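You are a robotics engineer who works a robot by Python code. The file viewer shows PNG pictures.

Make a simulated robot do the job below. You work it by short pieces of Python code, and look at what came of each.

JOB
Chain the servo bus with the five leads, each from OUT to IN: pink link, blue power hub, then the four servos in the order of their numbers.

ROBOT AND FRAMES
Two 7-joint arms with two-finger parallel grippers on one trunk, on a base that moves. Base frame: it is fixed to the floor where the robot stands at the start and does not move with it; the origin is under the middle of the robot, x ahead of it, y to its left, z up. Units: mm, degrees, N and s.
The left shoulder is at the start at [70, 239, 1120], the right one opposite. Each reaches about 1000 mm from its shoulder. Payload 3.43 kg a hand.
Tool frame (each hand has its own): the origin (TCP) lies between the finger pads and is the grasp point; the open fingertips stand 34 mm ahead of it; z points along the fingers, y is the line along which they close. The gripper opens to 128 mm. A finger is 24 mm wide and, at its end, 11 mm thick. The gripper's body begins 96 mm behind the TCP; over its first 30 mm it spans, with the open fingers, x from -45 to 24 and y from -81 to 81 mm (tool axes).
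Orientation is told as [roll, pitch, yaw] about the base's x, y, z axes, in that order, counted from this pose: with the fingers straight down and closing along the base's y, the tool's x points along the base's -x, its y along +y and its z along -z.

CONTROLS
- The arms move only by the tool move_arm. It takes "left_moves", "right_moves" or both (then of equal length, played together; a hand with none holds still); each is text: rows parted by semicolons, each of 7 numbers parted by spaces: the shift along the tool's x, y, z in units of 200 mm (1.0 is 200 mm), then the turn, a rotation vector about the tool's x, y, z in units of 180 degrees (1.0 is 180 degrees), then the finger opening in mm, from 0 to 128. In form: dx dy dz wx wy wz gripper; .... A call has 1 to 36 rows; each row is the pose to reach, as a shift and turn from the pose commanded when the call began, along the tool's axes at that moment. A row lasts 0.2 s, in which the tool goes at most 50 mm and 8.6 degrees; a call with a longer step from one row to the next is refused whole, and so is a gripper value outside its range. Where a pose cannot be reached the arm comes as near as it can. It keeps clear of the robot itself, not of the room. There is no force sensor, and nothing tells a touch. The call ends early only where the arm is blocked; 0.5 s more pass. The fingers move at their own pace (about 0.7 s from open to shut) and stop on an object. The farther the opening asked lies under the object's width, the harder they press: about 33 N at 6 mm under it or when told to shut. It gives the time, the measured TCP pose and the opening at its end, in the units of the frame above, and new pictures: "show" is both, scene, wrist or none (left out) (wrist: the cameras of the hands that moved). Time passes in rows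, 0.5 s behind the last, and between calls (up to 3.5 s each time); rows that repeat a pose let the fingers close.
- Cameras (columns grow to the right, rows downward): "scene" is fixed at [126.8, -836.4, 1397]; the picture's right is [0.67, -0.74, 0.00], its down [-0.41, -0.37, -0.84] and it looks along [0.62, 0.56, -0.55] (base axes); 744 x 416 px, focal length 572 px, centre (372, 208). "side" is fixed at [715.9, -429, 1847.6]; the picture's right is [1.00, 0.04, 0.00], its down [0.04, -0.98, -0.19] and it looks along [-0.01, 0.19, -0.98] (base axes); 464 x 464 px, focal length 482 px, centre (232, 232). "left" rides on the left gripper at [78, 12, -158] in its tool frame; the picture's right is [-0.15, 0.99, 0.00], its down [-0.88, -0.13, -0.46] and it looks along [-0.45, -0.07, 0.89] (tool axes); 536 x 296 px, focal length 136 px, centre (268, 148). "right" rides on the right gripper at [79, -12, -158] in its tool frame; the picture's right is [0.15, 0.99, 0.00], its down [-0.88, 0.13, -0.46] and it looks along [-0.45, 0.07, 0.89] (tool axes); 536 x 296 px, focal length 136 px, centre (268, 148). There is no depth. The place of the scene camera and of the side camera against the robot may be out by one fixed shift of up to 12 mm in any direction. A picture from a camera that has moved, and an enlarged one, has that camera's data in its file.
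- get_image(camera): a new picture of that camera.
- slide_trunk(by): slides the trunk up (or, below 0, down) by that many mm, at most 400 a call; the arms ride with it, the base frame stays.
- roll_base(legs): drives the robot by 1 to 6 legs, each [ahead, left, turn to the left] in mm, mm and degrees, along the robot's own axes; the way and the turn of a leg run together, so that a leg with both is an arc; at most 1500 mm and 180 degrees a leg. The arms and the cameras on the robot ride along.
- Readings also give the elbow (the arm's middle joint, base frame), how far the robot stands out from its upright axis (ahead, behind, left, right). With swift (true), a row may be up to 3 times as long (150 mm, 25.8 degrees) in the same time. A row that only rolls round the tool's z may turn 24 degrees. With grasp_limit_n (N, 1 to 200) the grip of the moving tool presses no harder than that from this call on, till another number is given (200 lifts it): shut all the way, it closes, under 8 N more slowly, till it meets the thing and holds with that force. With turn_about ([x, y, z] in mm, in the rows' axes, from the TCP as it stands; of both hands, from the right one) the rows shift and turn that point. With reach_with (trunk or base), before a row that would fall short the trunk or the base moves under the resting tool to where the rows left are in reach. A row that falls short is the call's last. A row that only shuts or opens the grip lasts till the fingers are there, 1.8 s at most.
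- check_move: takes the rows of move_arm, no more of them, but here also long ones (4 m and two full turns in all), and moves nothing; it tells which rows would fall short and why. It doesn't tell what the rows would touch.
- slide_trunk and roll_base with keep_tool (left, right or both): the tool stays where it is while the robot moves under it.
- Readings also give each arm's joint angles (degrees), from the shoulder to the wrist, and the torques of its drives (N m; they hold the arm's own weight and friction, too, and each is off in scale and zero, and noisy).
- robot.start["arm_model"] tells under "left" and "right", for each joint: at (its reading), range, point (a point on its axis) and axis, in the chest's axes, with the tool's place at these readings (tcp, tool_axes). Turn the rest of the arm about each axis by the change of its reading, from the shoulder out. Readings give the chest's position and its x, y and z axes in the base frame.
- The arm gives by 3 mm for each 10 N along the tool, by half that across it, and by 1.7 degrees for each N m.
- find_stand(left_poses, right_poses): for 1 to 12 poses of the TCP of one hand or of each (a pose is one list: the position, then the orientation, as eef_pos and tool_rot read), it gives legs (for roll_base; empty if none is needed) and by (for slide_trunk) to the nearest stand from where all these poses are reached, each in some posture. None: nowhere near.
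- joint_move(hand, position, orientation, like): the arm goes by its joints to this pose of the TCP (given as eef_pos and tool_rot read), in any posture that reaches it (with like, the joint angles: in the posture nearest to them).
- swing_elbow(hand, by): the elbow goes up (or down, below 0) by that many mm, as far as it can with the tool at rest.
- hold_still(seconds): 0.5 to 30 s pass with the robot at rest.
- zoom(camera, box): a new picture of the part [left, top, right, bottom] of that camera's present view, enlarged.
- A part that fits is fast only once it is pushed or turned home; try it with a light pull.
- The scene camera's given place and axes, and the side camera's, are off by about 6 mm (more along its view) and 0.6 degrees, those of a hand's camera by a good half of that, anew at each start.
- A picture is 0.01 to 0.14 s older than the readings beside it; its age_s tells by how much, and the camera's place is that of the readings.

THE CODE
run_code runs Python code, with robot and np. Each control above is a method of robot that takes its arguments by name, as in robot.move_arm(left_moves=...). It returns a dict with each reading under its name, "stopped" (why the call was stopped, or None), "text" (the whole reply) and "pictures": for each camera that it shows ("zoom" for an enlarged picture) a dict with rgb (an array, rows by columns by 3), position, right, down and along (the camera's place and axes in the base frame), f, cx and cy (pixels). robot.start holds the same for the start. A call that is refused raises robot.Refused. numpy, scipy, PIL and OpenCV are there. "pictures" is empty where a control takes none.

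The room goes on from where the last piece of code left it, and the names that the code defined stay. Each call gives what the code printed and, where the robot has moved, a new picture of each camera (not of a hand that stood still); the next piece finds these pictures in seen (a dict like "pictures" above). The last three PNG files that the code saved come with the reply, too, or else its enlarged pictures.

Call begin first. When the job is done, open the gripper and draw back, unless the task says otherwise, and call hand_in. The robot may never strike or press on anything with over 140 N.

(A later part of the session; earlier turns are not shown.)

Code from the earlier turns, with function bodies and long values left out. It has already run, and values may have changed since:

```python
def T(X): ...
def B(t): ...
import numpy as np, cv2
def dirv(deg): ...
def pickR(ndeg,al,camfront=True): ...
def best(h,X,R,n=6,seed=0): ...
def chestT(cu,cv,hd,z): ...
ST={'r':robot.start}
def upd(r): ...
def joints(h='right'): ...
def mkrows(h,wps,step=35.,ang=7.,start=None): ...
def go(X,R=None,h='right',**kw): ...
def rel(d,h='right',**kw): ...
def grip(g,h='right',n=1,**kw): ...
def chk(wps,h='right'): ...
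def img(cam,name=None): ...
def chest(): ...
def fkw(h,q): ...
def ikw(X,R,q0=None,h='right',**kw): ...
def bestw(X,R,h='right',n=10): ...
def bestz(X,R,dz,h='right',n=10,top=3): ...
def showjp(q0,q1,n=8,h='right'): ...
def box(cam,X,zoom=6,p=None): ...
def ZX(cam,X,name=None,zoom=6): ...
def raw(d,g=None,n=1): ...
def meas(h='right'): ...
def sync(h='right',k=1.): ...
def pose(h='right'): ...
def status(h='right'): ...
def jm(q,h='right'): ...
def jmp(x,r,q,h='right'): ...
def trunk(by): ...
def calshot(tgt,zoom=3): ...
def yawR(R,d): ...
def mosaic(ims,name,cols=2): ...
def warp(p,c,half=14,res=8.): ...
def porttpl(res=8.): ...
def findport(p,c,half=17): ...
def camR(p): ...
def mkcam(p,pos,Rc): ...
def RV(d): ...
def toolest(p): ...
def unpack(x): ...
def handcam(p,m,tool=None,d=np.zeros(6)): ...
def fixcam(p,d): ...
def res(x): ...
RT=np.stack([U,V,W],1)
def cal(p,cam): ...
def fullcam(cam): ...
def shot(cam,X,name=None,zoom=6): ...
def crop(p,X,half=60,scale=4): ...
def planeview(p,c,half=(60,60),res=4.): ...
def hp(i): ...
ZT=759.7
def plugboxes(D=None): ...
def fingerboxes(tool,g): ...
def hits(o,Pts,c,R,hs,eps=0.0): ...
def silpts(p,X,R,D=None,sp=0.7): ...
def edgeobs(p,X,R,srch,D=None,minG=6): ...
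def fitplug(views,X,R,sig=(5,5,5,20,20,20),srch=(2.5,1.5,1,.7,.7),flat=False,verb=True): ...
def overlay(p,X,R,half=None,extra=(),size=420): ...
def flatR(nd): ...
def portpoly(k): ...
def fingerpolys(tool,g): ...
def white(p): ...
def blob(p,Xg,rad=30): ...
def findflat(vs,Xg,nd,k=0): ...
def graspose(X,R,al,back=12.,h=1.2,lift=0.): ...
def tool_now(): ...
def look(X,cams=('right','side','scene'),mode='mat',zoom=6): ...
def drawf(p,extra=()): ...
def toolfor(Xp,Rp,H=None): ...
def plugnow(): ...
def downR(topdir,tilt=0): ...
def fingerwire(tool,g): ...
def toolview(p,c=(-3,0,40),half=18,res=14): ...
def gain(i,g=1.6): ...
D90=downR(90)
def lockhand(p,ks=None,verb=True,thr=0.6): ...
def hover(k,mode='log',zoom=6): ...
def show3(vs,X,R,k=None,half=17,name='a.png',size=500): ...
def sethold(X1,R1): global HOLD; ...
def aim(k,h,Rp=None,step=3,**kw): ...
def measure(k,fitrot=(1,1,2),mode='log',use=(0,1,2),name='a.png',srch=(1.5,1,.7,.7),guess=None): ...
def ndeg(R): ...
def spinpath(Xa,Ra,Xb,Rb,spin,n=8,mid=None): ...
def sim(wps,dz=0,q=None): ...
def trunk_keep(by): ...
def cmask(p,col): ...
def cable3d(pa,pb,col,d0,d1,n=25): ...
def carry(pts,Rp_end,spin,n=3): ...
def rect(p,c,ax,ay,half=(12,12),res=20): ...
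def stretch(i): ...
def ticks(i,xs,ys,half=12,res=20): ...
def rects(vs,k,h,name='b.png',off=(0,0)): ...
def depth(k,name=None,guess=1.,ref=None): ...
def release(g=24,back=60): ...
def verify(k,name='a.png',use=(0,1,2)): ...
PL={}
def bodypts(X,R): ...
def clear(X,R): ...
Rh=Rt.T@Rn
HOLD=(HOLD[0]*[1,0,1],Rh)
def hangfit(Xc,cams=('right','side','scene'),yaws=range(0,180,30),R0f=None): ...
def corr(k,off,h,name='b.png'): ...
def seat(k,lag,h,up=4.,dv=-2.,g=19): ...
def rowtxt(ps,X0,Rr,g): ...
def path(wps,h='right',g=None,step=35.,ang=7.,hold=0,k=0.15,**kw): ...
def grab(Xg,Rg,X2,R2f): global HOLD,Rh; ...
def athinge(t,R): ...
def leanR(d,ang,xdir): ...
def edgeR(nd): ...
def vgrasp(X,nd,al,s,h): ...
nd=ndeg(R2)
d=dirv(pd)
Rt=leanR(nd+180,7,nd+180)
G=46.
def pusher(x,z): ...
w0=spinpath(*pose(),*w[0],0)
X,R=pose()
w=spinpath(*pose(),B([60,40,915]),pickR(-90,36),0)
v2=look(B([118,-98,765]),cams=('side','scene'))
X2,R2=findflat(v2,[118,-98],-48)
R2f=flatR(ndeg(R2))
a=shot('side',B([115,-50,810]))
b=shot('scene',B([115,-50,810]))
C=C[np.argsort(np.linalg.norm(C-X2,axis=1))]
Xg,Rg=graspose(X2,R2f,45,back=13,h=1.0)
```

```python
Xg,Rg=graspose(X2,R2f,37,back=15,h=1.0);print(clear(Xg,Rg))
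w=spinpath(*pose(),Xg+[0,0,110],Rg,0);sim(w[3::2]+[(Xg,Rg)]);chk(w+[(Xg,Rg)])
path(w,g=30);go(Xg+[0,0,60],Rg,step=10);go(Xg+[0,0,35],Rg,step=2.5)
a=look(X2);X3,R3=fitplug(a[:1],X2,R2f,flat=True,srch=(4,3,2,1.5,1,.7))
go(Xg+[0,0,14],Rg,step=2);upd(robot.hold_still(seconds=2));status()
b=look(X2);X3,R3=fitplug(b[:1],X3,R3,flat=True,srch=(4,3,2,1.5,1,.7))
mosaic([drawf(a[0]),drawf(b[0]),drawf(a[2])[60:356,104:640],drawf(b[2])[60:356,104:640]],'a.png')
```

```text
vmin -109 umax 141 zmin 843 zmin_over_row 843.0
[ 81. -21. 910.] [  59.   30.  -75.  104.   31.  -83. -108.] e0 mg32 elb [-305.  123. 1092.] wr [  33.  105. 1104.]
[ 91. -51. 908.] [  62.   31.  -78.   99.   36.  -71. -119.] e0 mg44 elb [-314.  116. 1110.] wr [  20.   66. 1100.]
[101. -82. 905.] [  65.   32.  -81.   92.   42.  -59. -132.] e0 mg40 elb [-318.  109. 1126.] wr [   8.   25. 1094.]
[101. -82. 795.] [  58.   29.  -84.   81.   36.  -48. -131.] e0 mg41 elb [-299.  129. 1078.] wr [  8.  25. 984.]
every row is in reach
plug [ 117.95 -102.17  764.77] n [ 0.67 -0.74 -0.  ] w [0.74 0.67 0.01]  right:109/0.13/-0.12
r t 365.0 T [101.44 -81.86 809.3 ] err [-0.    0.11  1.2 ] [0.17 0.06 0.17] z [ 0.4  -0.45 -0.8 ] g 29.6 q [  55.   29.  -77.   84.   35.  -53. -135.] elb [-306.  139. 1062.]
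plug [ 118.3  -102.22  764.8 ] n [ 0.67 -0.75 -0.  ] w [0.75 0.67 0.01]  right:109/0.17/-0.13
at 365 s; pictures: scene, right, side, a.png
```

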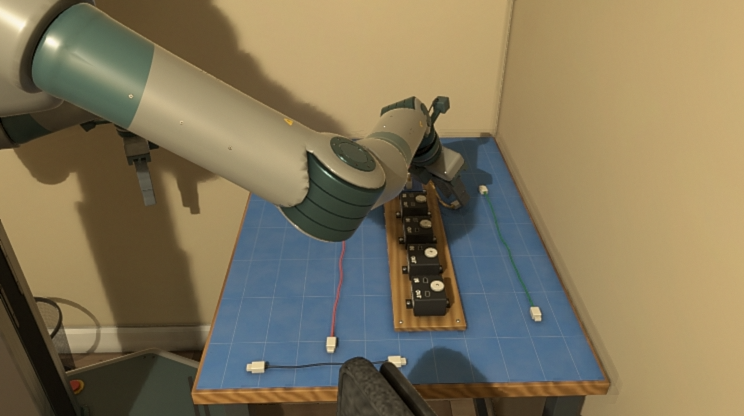

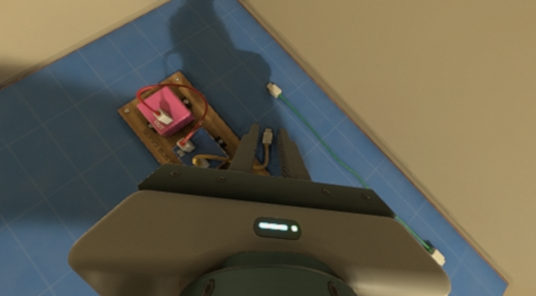

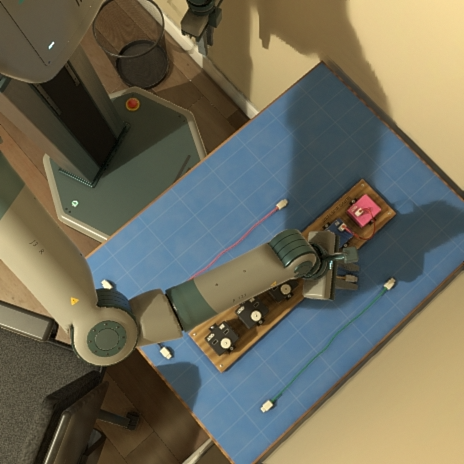

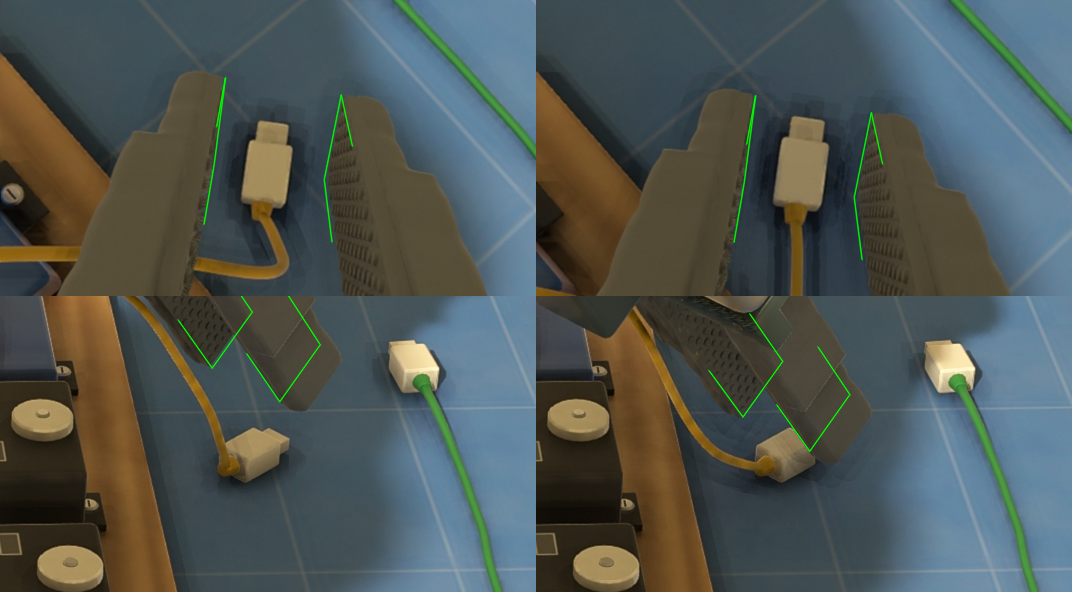

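```python
go(Xg+[0,0,4],Rg,step=2);status();go(Xg,Rg,step=2);status()
ims=[drawf(look(X2,cams=('right',))[0])]
for g in (25,20,16): grip(g,n=2)
b=look(X2);status();X3,R3=fitplug(b[:1],X3,R3,flat=True,srch=(2,1.5,1,.7))
ims+=[drawf(b[0]),drawf(b[1])[84:380],drawf(b[2])[60:356,104:640]]
mosaic(ims,'a.png')
```

```text
r t 366.7 T [101.39 -81.98 799.09] err [-0.36 -0.49  0.11] [0.17 0.06 0.17] z [ 0.4  -0.45 -0.8 ] g 29.6 q [  54.   28.  -76.   83.   34.  -52. -136.] elb [-305.  139. 1052.]
r t 367.5 T [101.4  -81.95 794.99] err [-0.3  -0.31 -0.49] [0.17 0.06 0.17] z [ 0.4  -0.45 -0.8 ] g 29.6 q [  54.   28.  -76.   82.   34.  -52. -136.] elb [-305.  141. 1052.]
r t 370.0 T [101.4  -81.95 794.99] err [-0.44 -0.31 -0.69] [-0.08 -0.26 -0.37] z [ 0.4  -0.45 -0.8 ] g 15.9 q [  53.   28.  -76.   82.   34.  -52. -136.] elb [-303.  143. 1051.]
plug [ 118.6  -102.01  764.73] n [ 0.66 -0.75 -0.  ] w [0.75 0.66 0.  ]  right:90/0.06/-0.02
at 370 s; pictures: scene, right, side, a.png
```

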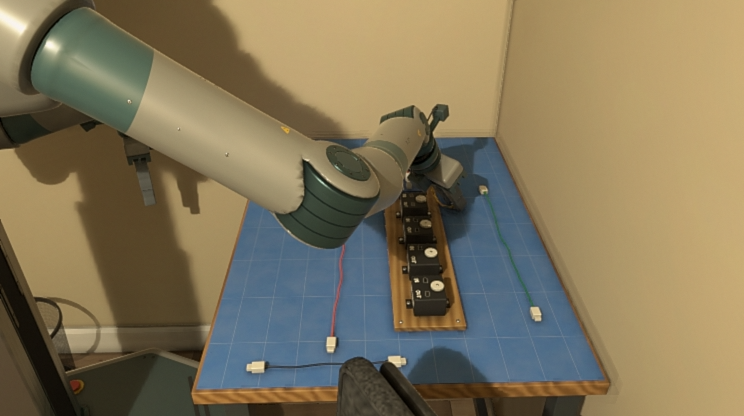

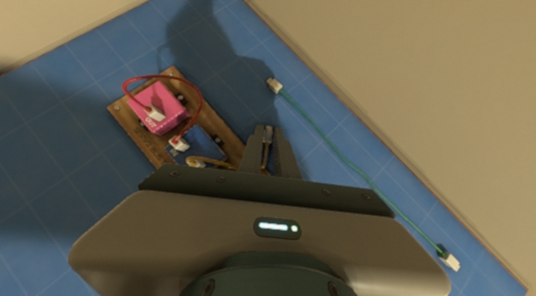

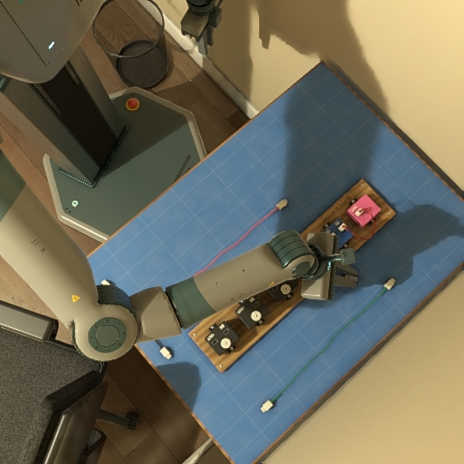

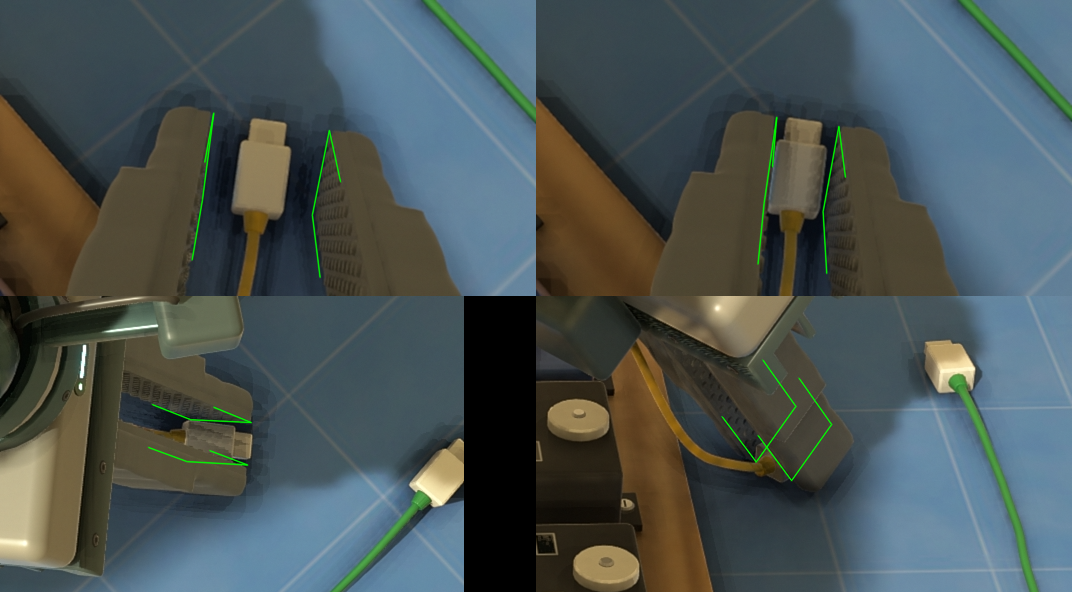

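```python
def squeeze(X2,R2f):
    global HOLD,Rh
    grip(11,n=3);grip(0,n=2);status()
    g=ST['r']['right_gripper_width'];assert 11<g<13.2,g
    Xt,Rt=pose();t=Rt.T@(X2-Xt);t[1]=0;Rh=Rt.T@R2f;HOLD=(t,Rh)
squeeze(X2+dirv(ndeg(R2f))*0.4,R2f)
rel([0,0,35],step=6);status()
wps=carry([[100,-92,828],[72,-74,850],[58,-40,855],[72,0,845]],D90,+1)
chk(wps);print([clear(*w) for w in wps[::2]])
ims=[]
for i in range(4):
    path(wps[3*i:3*i+3],ang=5,step=10);ims.append(shot('side',B([100,-40,830]),zoom=4)['rgb'])
status();mosaic(ims,'a.png')
```

```text
r t 371.7 T [101.4  -81.95 794.99] err [-0.31  0.11 -0.69] [-0.   -0.2  -0.37] z [ 0.4  -0.45 -0.8 ] g 12.0 q [  53.   28.  -76.   82.   34.  -52. -136.] elb [-303.  143. 1051.]
r t 373.6 T [101.45 -81.91 829.84] err [ 0.33  0.23 -0.84] [-0.   -0.17 -0.32] z [ 0.4  -0.45 -0.8 ] g 12.0 q [  56.   29.  -76.   86.   36.  -55. -136.] elb [-314.  133. 1068.]
every row is in reach
['vmin -87 umax 145 zmin 883 zmin_over_row 883.0', 'vmin -72 umax 144 zmin 883 zmin_over_row 883.0', 'vmin -54 umax 117 zmin 884 zmin_over_row 894.0', 'vmin -35 umax 95 zmin 886 zmin_over_row 971.0', 'vmin 0 umax 117 zmin 889 zmin_over_row 983.0', 'vmin 58 umax 153 zmin 889 zmin_over_row None']
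r t 385.9 T [ 72.12  30.59 871.55] err [0.57 1.72 1.55] [-0.14 -0.18  0.11] z [ 0.  -0.8 -0.6] g 12.0 q [ 12.  -7. -27. 107. -38. -82.  41.] elb [-159.  423.  871.]
at 386 s; pictures: scene, right, side, a.png
```

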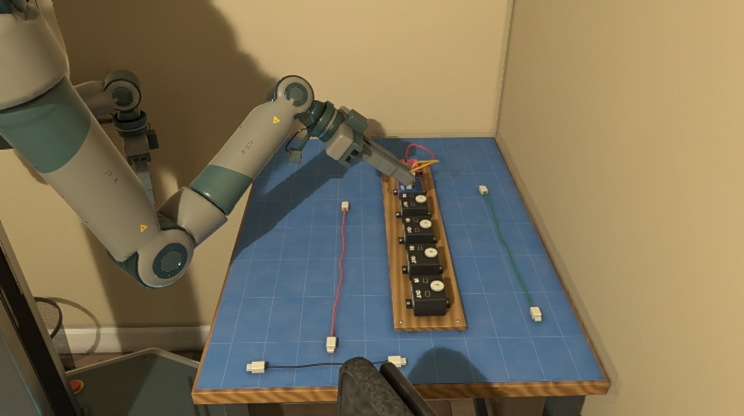

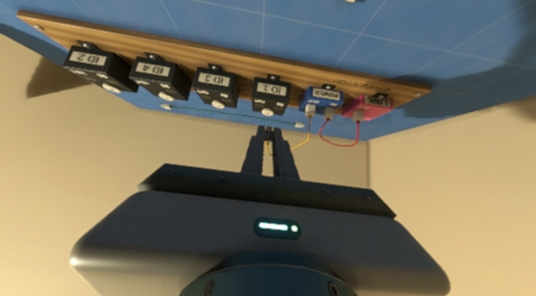

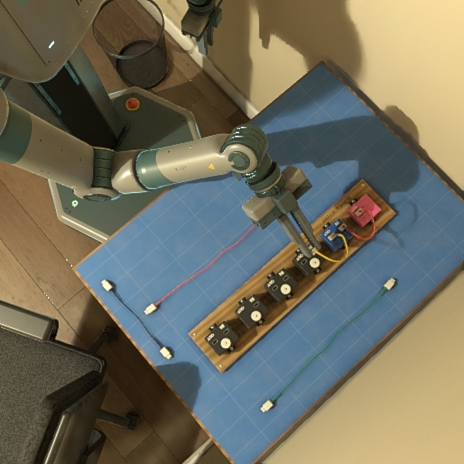

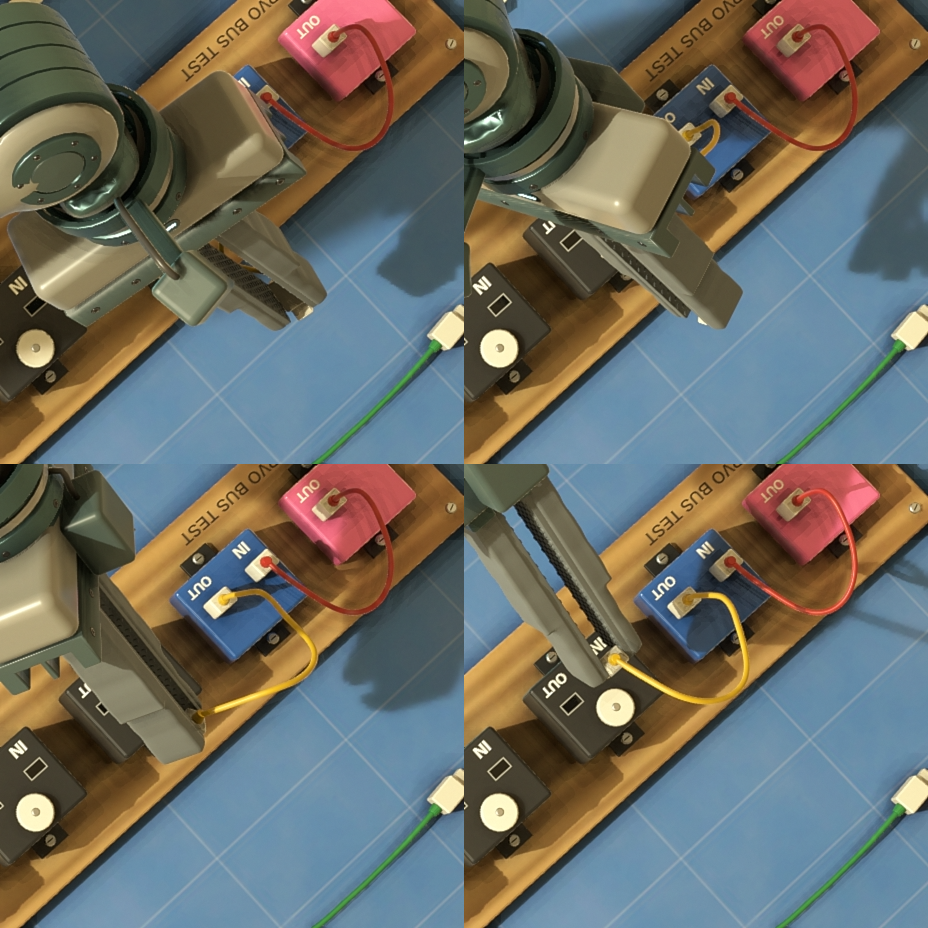

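```python
trunk_keep(60);aim('A_in',20,step=6);aim('A_in',10.5);status()
X1,R1=measure('A_in',fitrot=(.5,.5,3),srch=(2.5,1.5,1,.7,.7));rects(ST['vs'],'A_in',10)
```

```text
r t 390.6 T [ 85.07  30.29 842.48] err [-1.63 -0.89 -0.18] [-0.07 -0.15  0.04] z [-0.  -0.8 -0.6] g 12.0 q [ 10.  -6. -27.  95. -41. -70.  51.] elb [-172.  433.  922.]
lock [('A_out', 0.72)] tool-cmd [-0.32 -0.61 -0.27] res 0.015
plug [ 85.01  -0.27 815.32] n [-0.01 -0.   -1.  ] w [-1.    0.    0.01]  right:14/0.07/0.07 side:50/0.09/-0.09 scene:44/0.11/-0.03
cmd [ 0.   0.  10.5] offset [-0.04 -0.27  9.61] tip [-0.08 -0.28  2.61] tq [12.57, -7.68, -0.72, 9.55, -0.48, 0.64, 0.13]
at 391 s; pictures: scene, right, left, side, a.png, b.png
```

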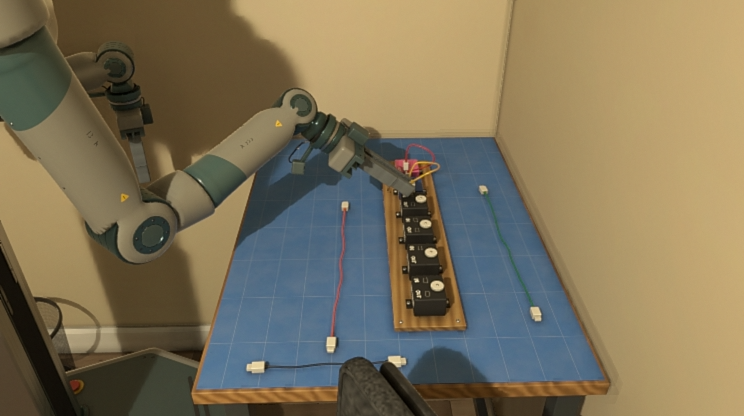

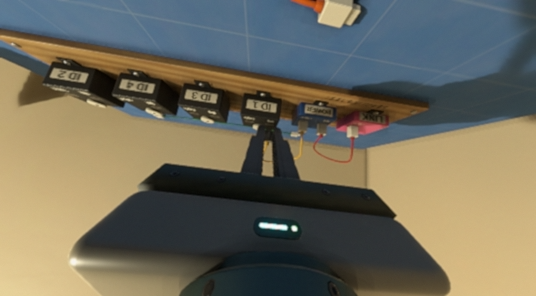

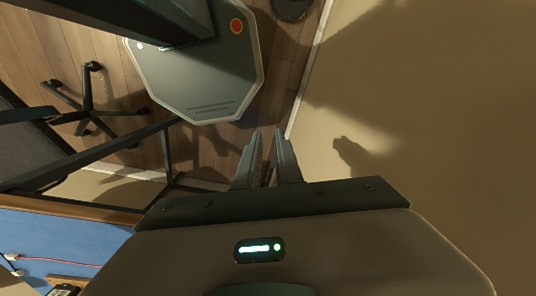

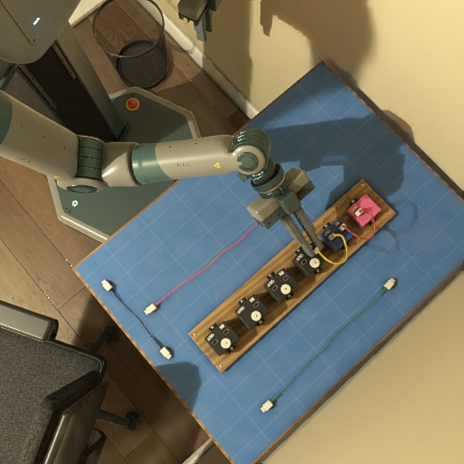

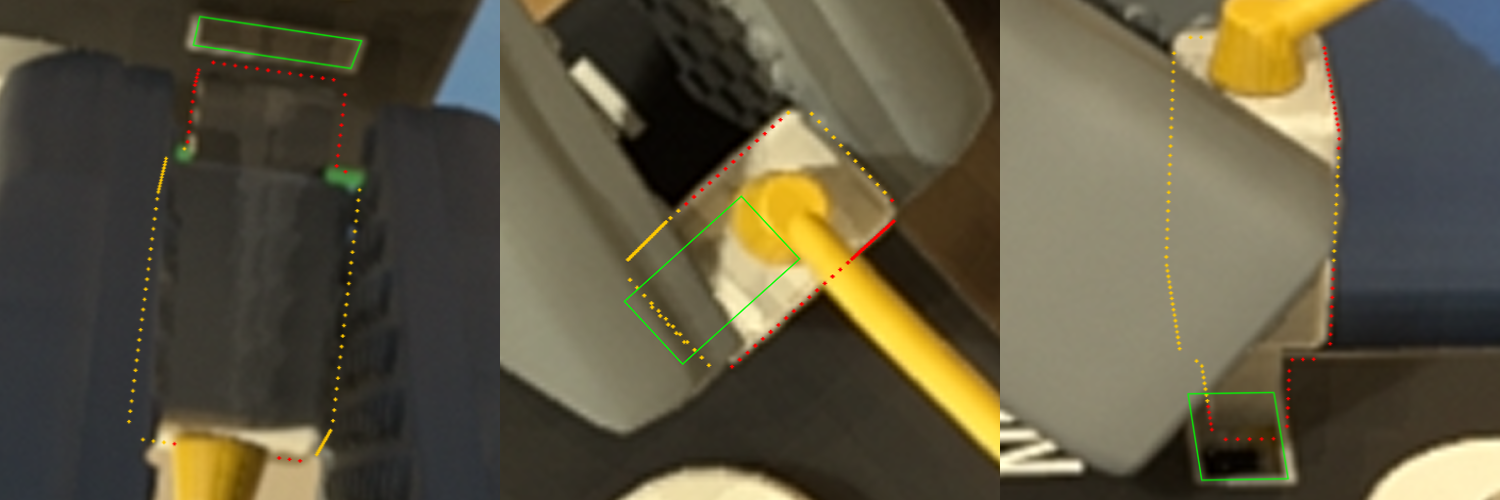

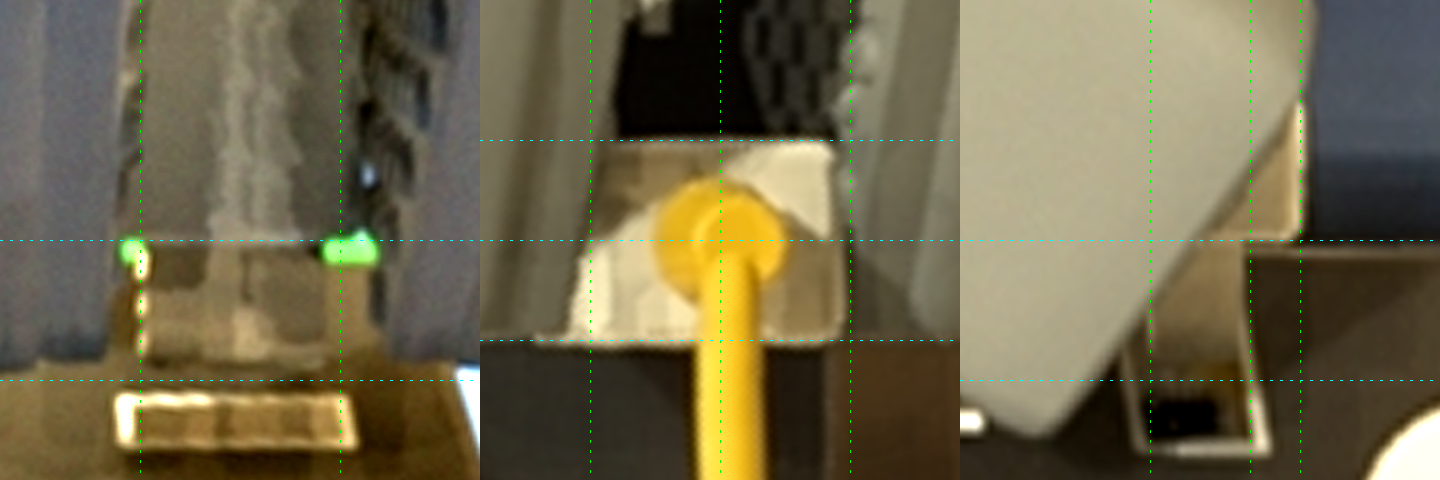

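```python
corr('A_in',[-0.25,-0.1,10.5],8)
```

```text
lock [('A_out', 0.71)] tool-cmd [ 0.18 -0.53 -0.06] res 0.024
at 391 s; pictures: scene, side, b.png
```

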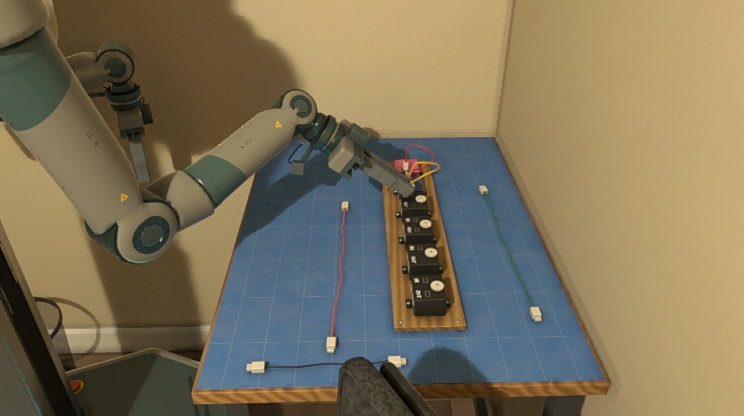

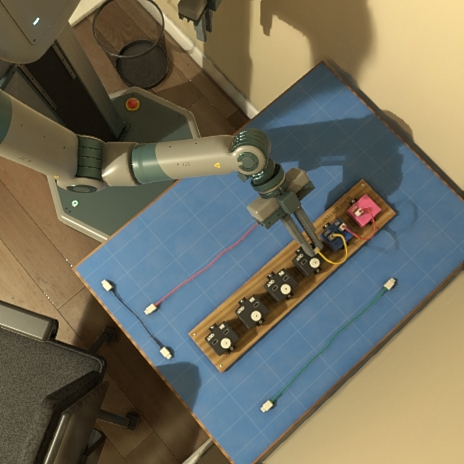

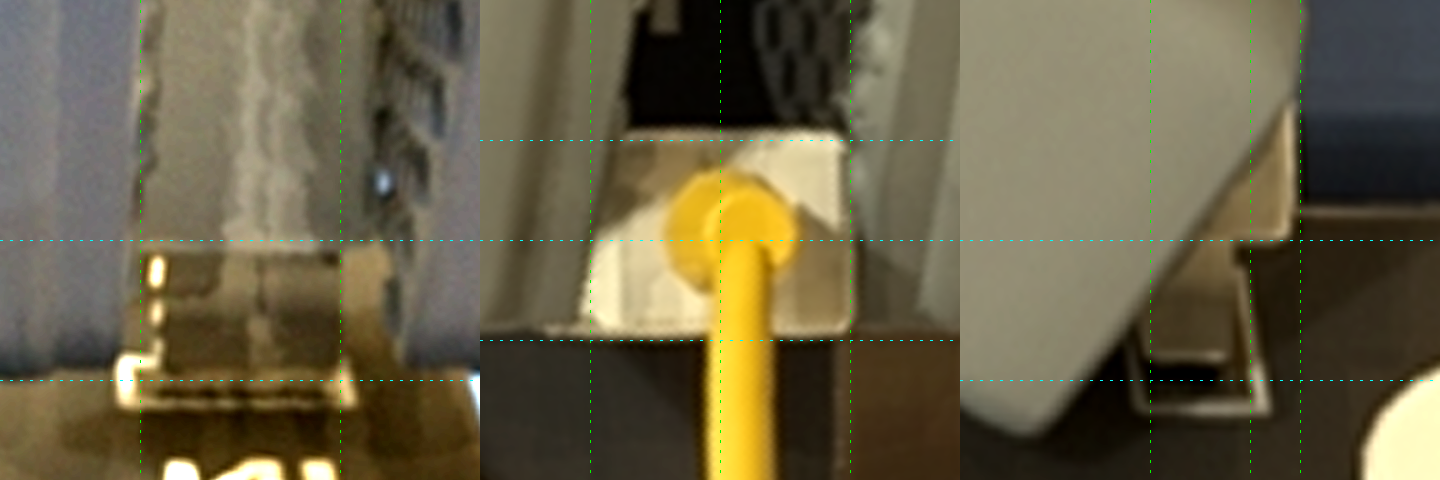

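```python
def nudge(k,d,h,name='b.png',step=1):
    rel(d,k=0,step=step);vs,_,_=hover(k);rects(vs,k,h,name);ST['vs']=vs;print('tq',ST['r']['right_joint torques'])
nudge('A_in',[-0.3,-0.3,-0.5],7.5)
```

```text
lock [('A_out', 0.69)] tool-cmd [ 0.57 -0.44 -0.3 ] res 0.021
tq [12.18, -7.33, -0.83, 8.87, -0.43, 0.29, 0.07]
at 392 s; pictures: scene, side, b.png
```

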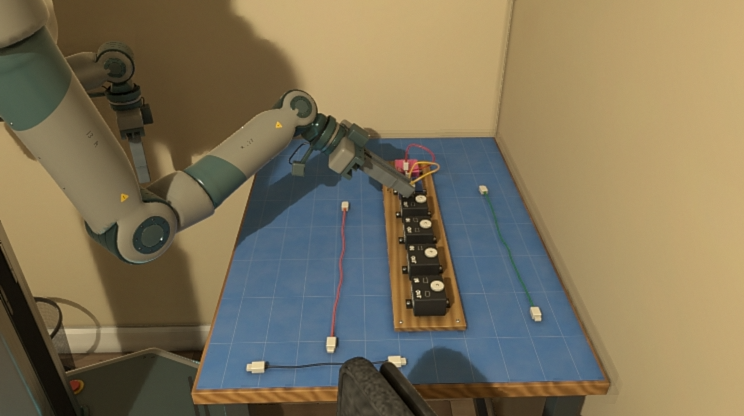

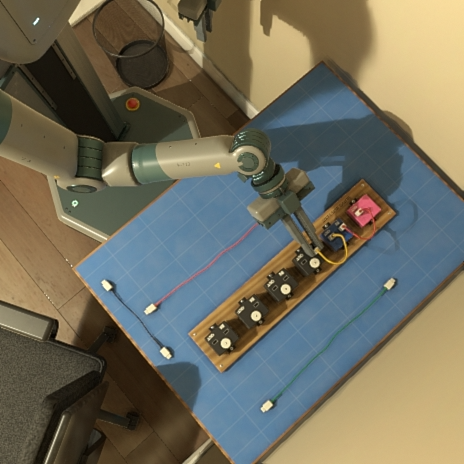

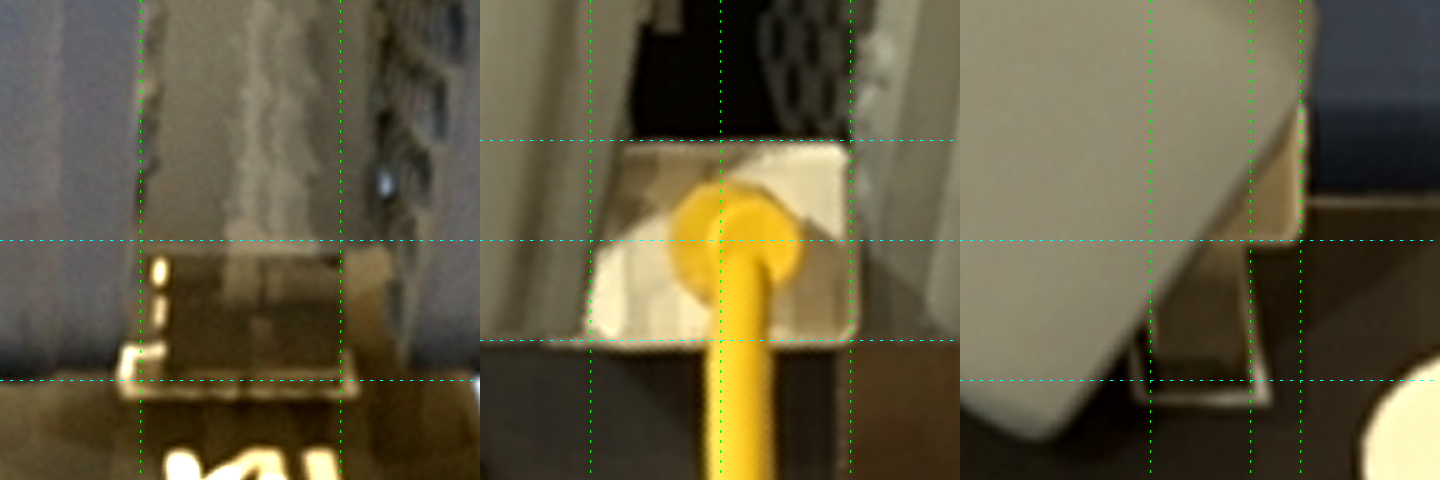

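```python
rel([-0.3,0,-0.3],k=0);nudge('A_in',[0,0,-3],5,'a.png');nudge('A_in',[0,0,-3.5],3.5,'b.png');status()
```

```text
no ports
tq [10.55, -7.58, -1.79, 7.62, 0.0, -0.05, 0.1]
no ports
tq [7.73, -8.44, -1.59, 6.03, 0.73, -0.66, 0.14]
r t 394.3 T [ 84.72  30.09 832.68] err [-1.27 -1.11  2.42] [-0.57 -0.21  0.13] z [-0.  -0.8 -0.6] g 12.0 q [  9.  -6. -27.  94. -42. -69.  52.] elb [-170.  438.  924.]
at 394 s; pictures: scene, right, side, a.png, b.png
```

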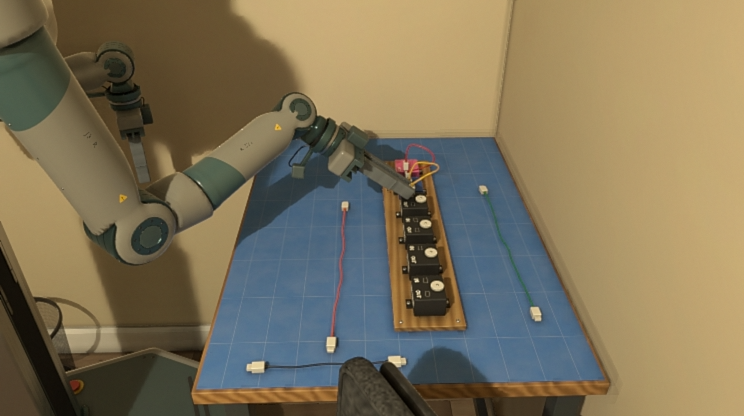

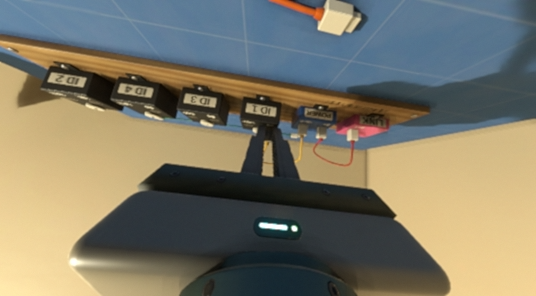

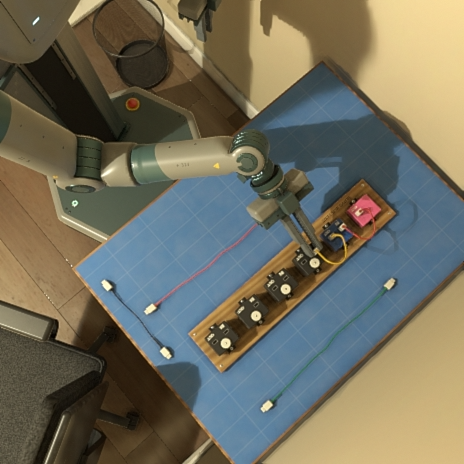

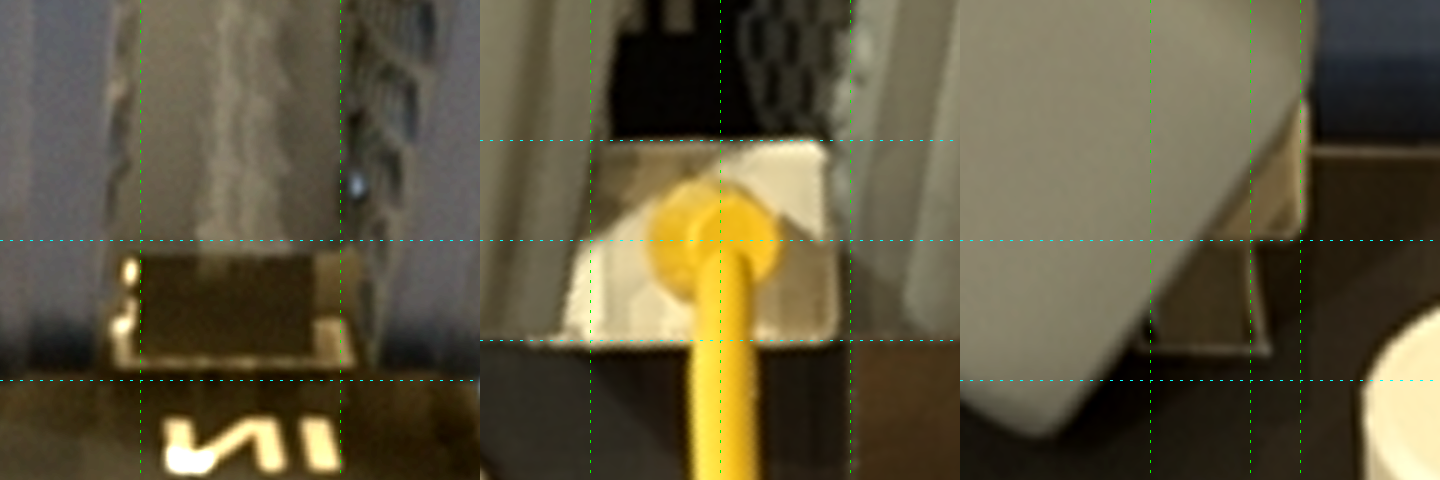

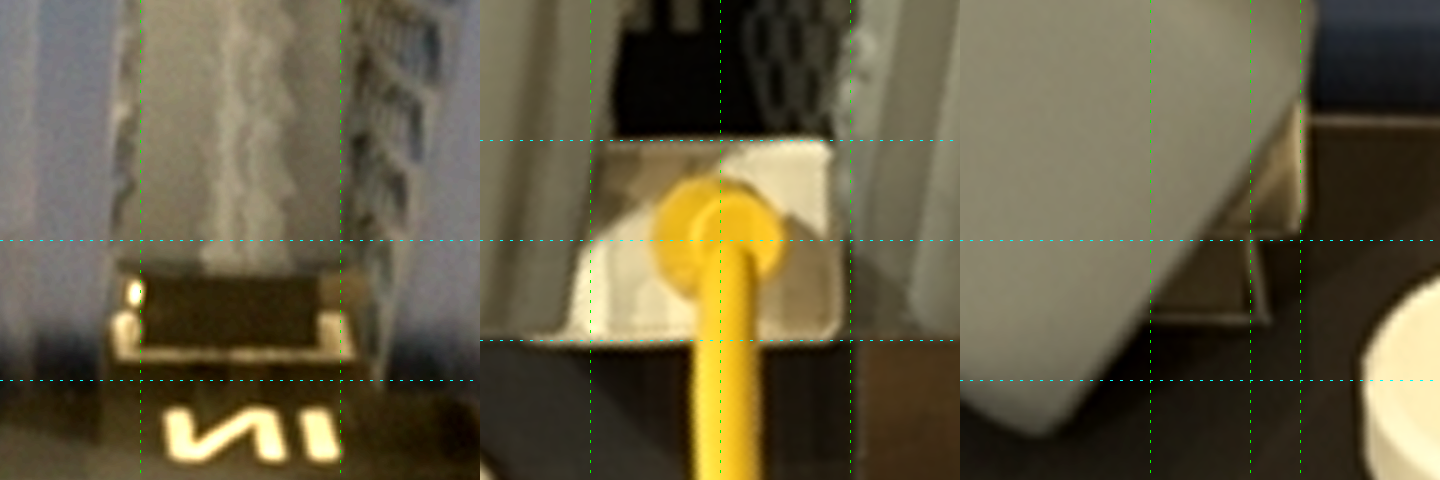

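```python
nudge('A_in',[0.1,0,-2.5],3.5,'b.png');status()
```

```text
no ports
tq [5.4, -8.45, -1.73, 3.74, 2.04, -0.93, 0.22]
r t 395.3 T [ 84.82  30.09 830.18] err [-1.31 -0.9   4.72] [-0.87 -0.09 -0.14] z [-0.  -0.8 -0.6] g 12.0 q [  9.  -6. -27.  93. -42. -69.  52.] elb [-170.  438.  924.]
at 395 s; pictures: scene, side, b.png
```

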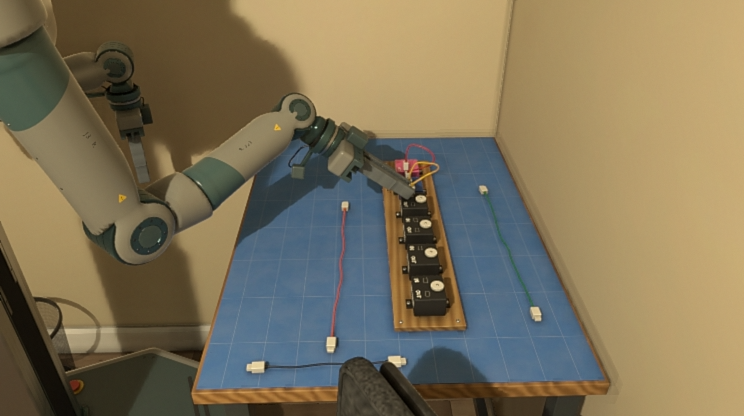

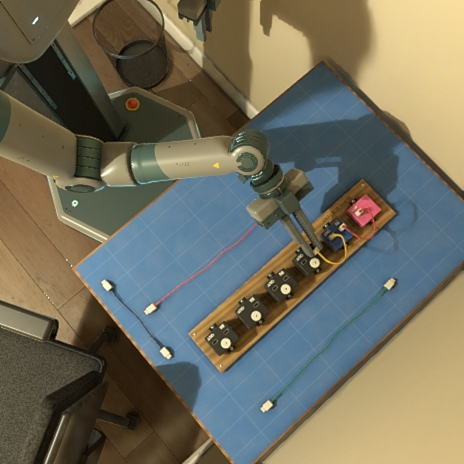

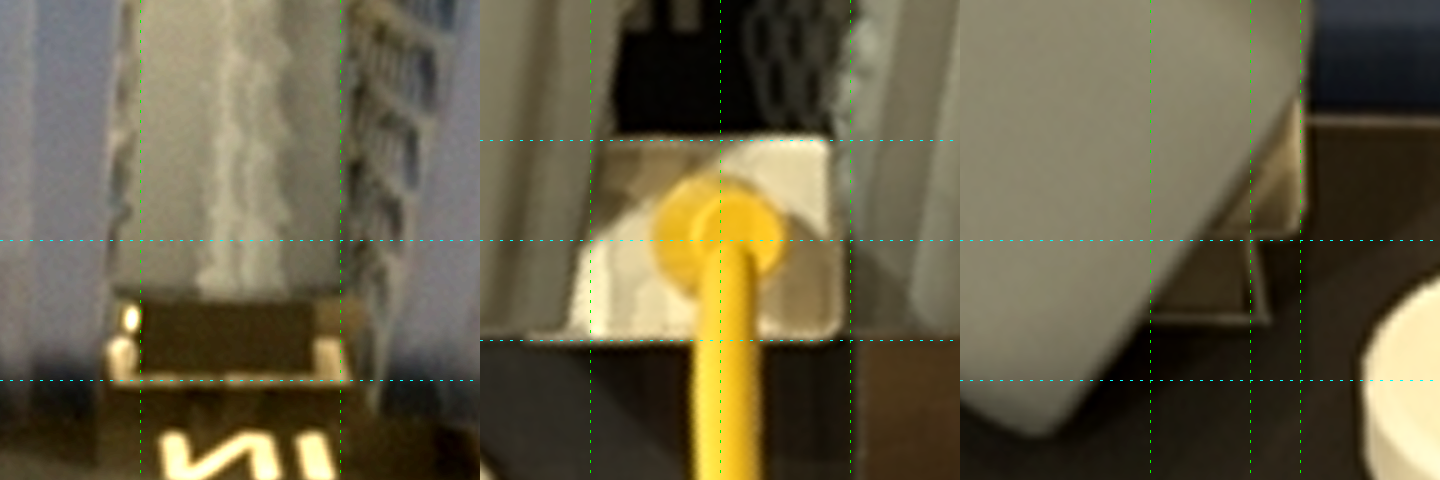

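```python
rel([0,0,5.8],step=2,k=0);grip(16);nudge('A_in',[0,0,3],4.7,'a.png');status()
```

```text
lock [('A_out', 0.68)] tool-cmd [-0.65  0.67 -0.54] res 0.021
tq [12.51, -8.28, -1.37, 9.83, -0.52, 0.48, 0.0]
r t 397.8 T [ 84.82  30.09 838.98] err [-1.29  1.15 -0.68] [ 0.23 -0.09 -0.04] z [-0.  -0.8 -0.6] g 16.1 q [  9.  -6. -27.  94. -41. -70.  51.] elb [-172.  436.  926.]
at 398 s; pictures: scene, right, side, a.png
```

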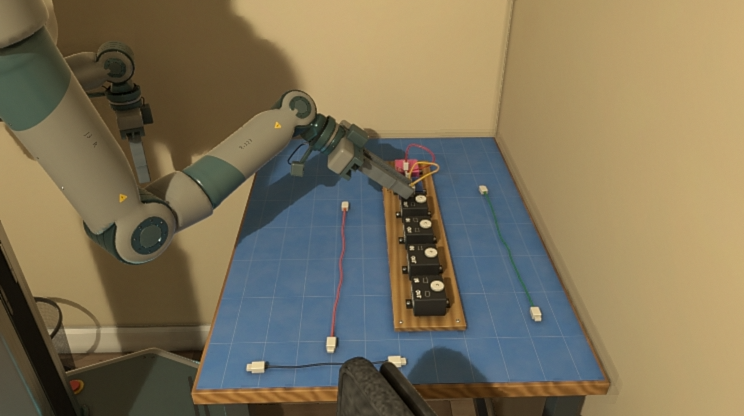

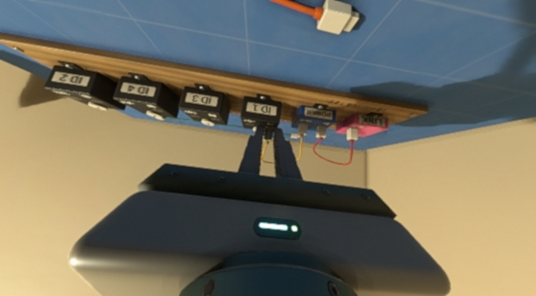

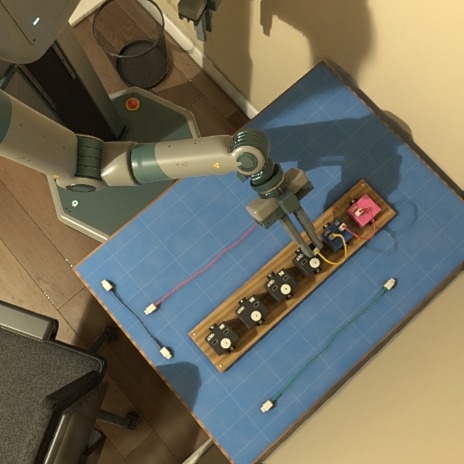

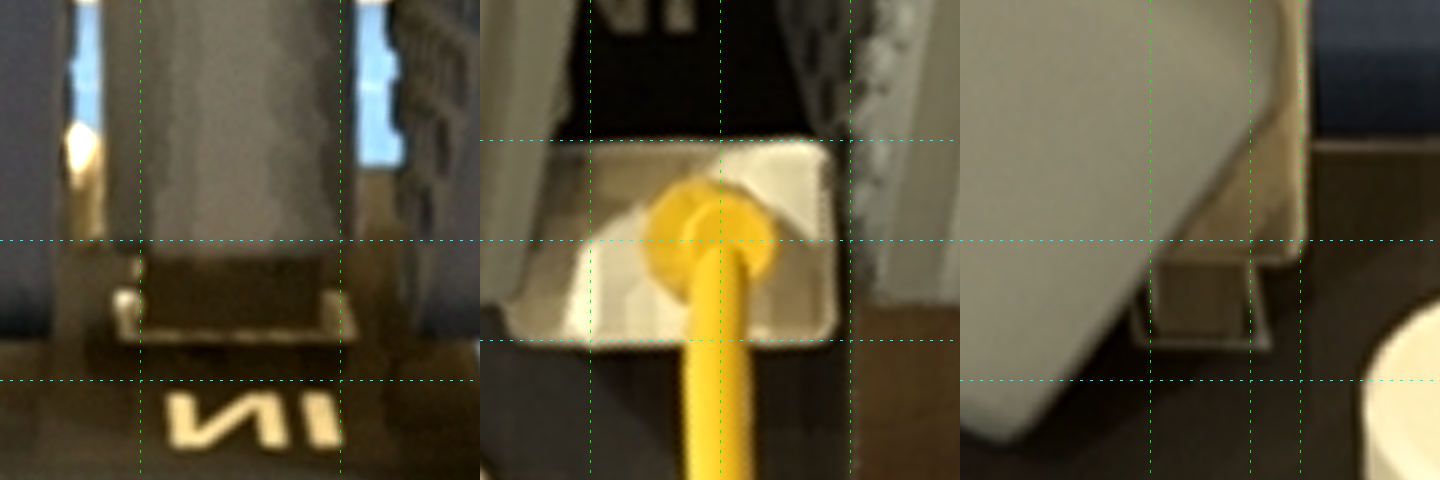

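```python
rel([0.4,-5.5,5.2],step=2,k=0);grip(11,n=2);grip(0);status()
rel([0,0,-13.5],step=1.5,k=0);depth('A_in','a.png')
rel([0,0,9],step=2,k=0);rel([0,0,2.2],step=1,k=0);depth('A_in','b.png');status()
```

```text
r t 400.5 T [ 85.22  24.59 844.18] err [-1.09 -0.26 -0.38] [ 0.13  0.15 -0.06] z [-0.  -0.8 -0.6] g 12.0 q [ 10.  -6. -27.  94. -41. -71.  51.] elb [-170.  429.  927.]
no ports
tq [5.31, -6.34, -1.12, 1.27, 2.19, -0.78, 0.16] lag [-0.77  1.09  9.02]
lock [('A_out', 0.79)] tool-cmd [-0.05  0.21 -1.99] res 0.063
tq [15.25, -9.3, -1.66, 10.17, -0.54, 0.69, 0.12] lag [-0.82  0.59 -1.68]
r t 404.8 T [ 85.22  24.59 841.88] err [-0.82  0.59 -1.68] [-0.07 -0.03 -0.12] z [-0.  -0.8 -0.6] g 12.0 q [ 10.  -6. -27.  93. -41. -70.  52.] elb [-170.  430.  928.]
at 405 s; pictures: scene, right, side, a.png, b.png
```

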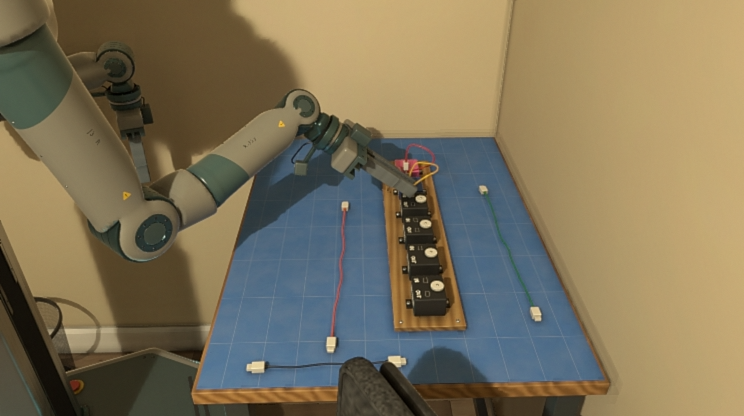

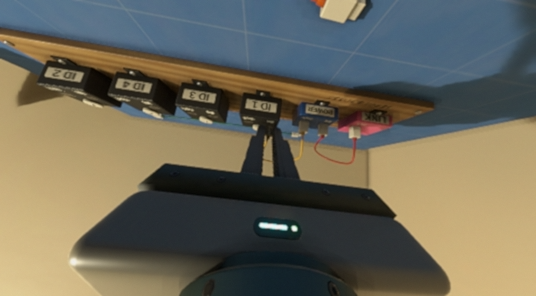

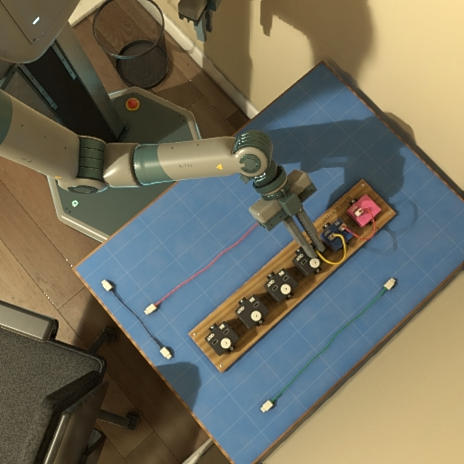

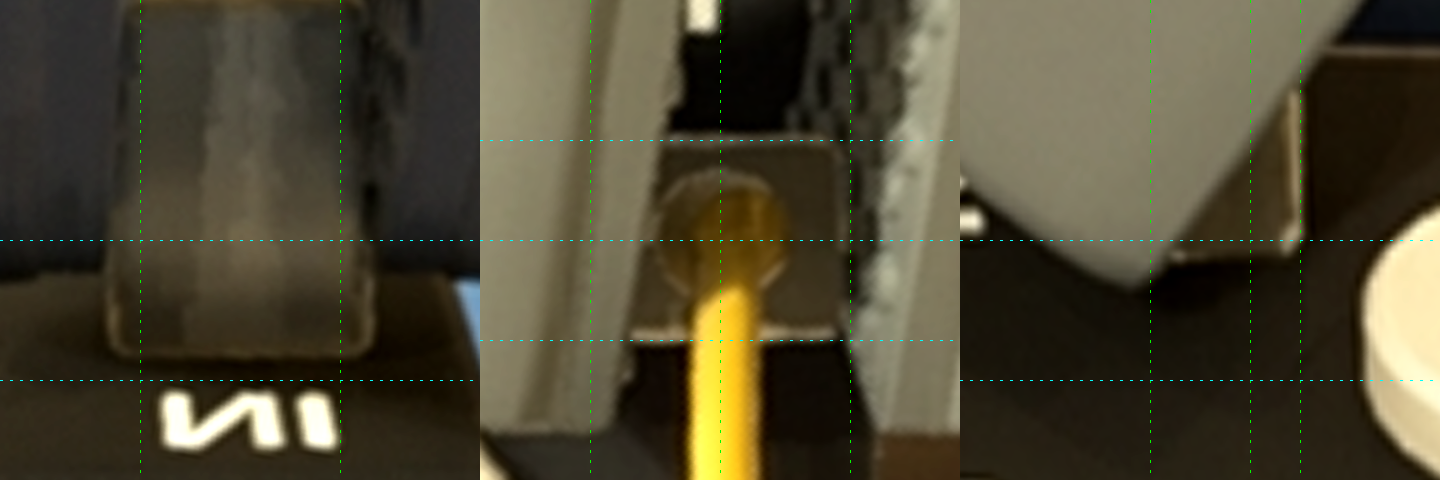

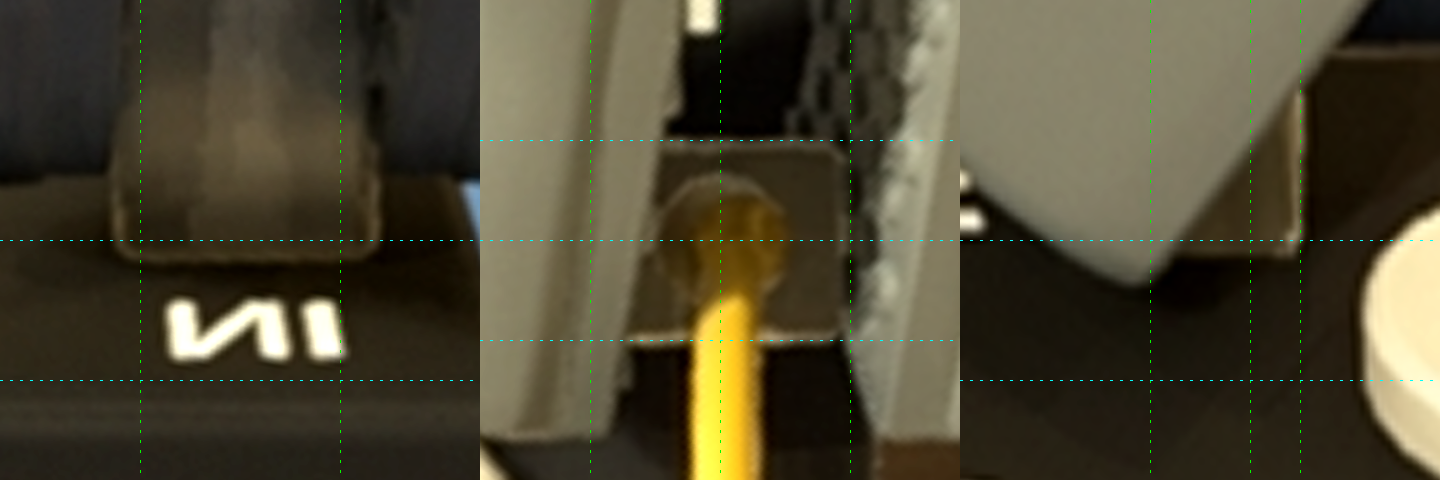

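```python
release(g=22);verify('A_in');verify('H_out','b.png',use=(0,1))
for k,g,nd in [('g+',[170,-166],0),('g-',[-205,-175],180)]:
    v2=look(B(g+[765]),cams=('side','scene'));PL[k]=findflat(v2,g,nd)
```

```text
r t 409.0 T [ 85.11  72.6  881.08] err [-0.81  0.4   0.62] [ 0.03 -0.03 -0.1 ] z [-0.  -0.8 -0.6] g 22.1 q [  6.  -8. -30. 104. -44. -77.  48.] elb [-168.  463.  922.]
lock [('A_out', 0.76)] tool-cmd [-0.25 -0.07  0.15] res 0.021
plug [ 85.21  -0.11 805.36] n [-0.01 -0.01 -1.  ] w [-1.    0.01  0.01]  right:75/0.11/-0.04 side:92/0.10/-0.10 scene:60/0.08/-0.08
A_in [ 0.16 -0.11 -0.35]
no ports
plug [138.58  -0.08 791.64] n [-0.01 -0.01 -1.  ] w [-1.    0.03  0.01]  right:75/0.04/0.04 side:84/0.06/-0.03
H_out [ 0.5  -0.08 -0.05]
plug [ 176.91 -161.17  764.23] n [ 0.99  0.1  -0.  ] w [-0.1   0.99  0.01]  side:109/0.07/-0.02 scene:95/0.08/-0.01
plug [-214.68 -172.7   764.45] n [-1.    0.    0.01] w [-0. -1. -0.]  side:111/0.09/0.00 scene:101/0.06/0.05
at 409 s; pictures: scene, right, side, a.png, b.png
```

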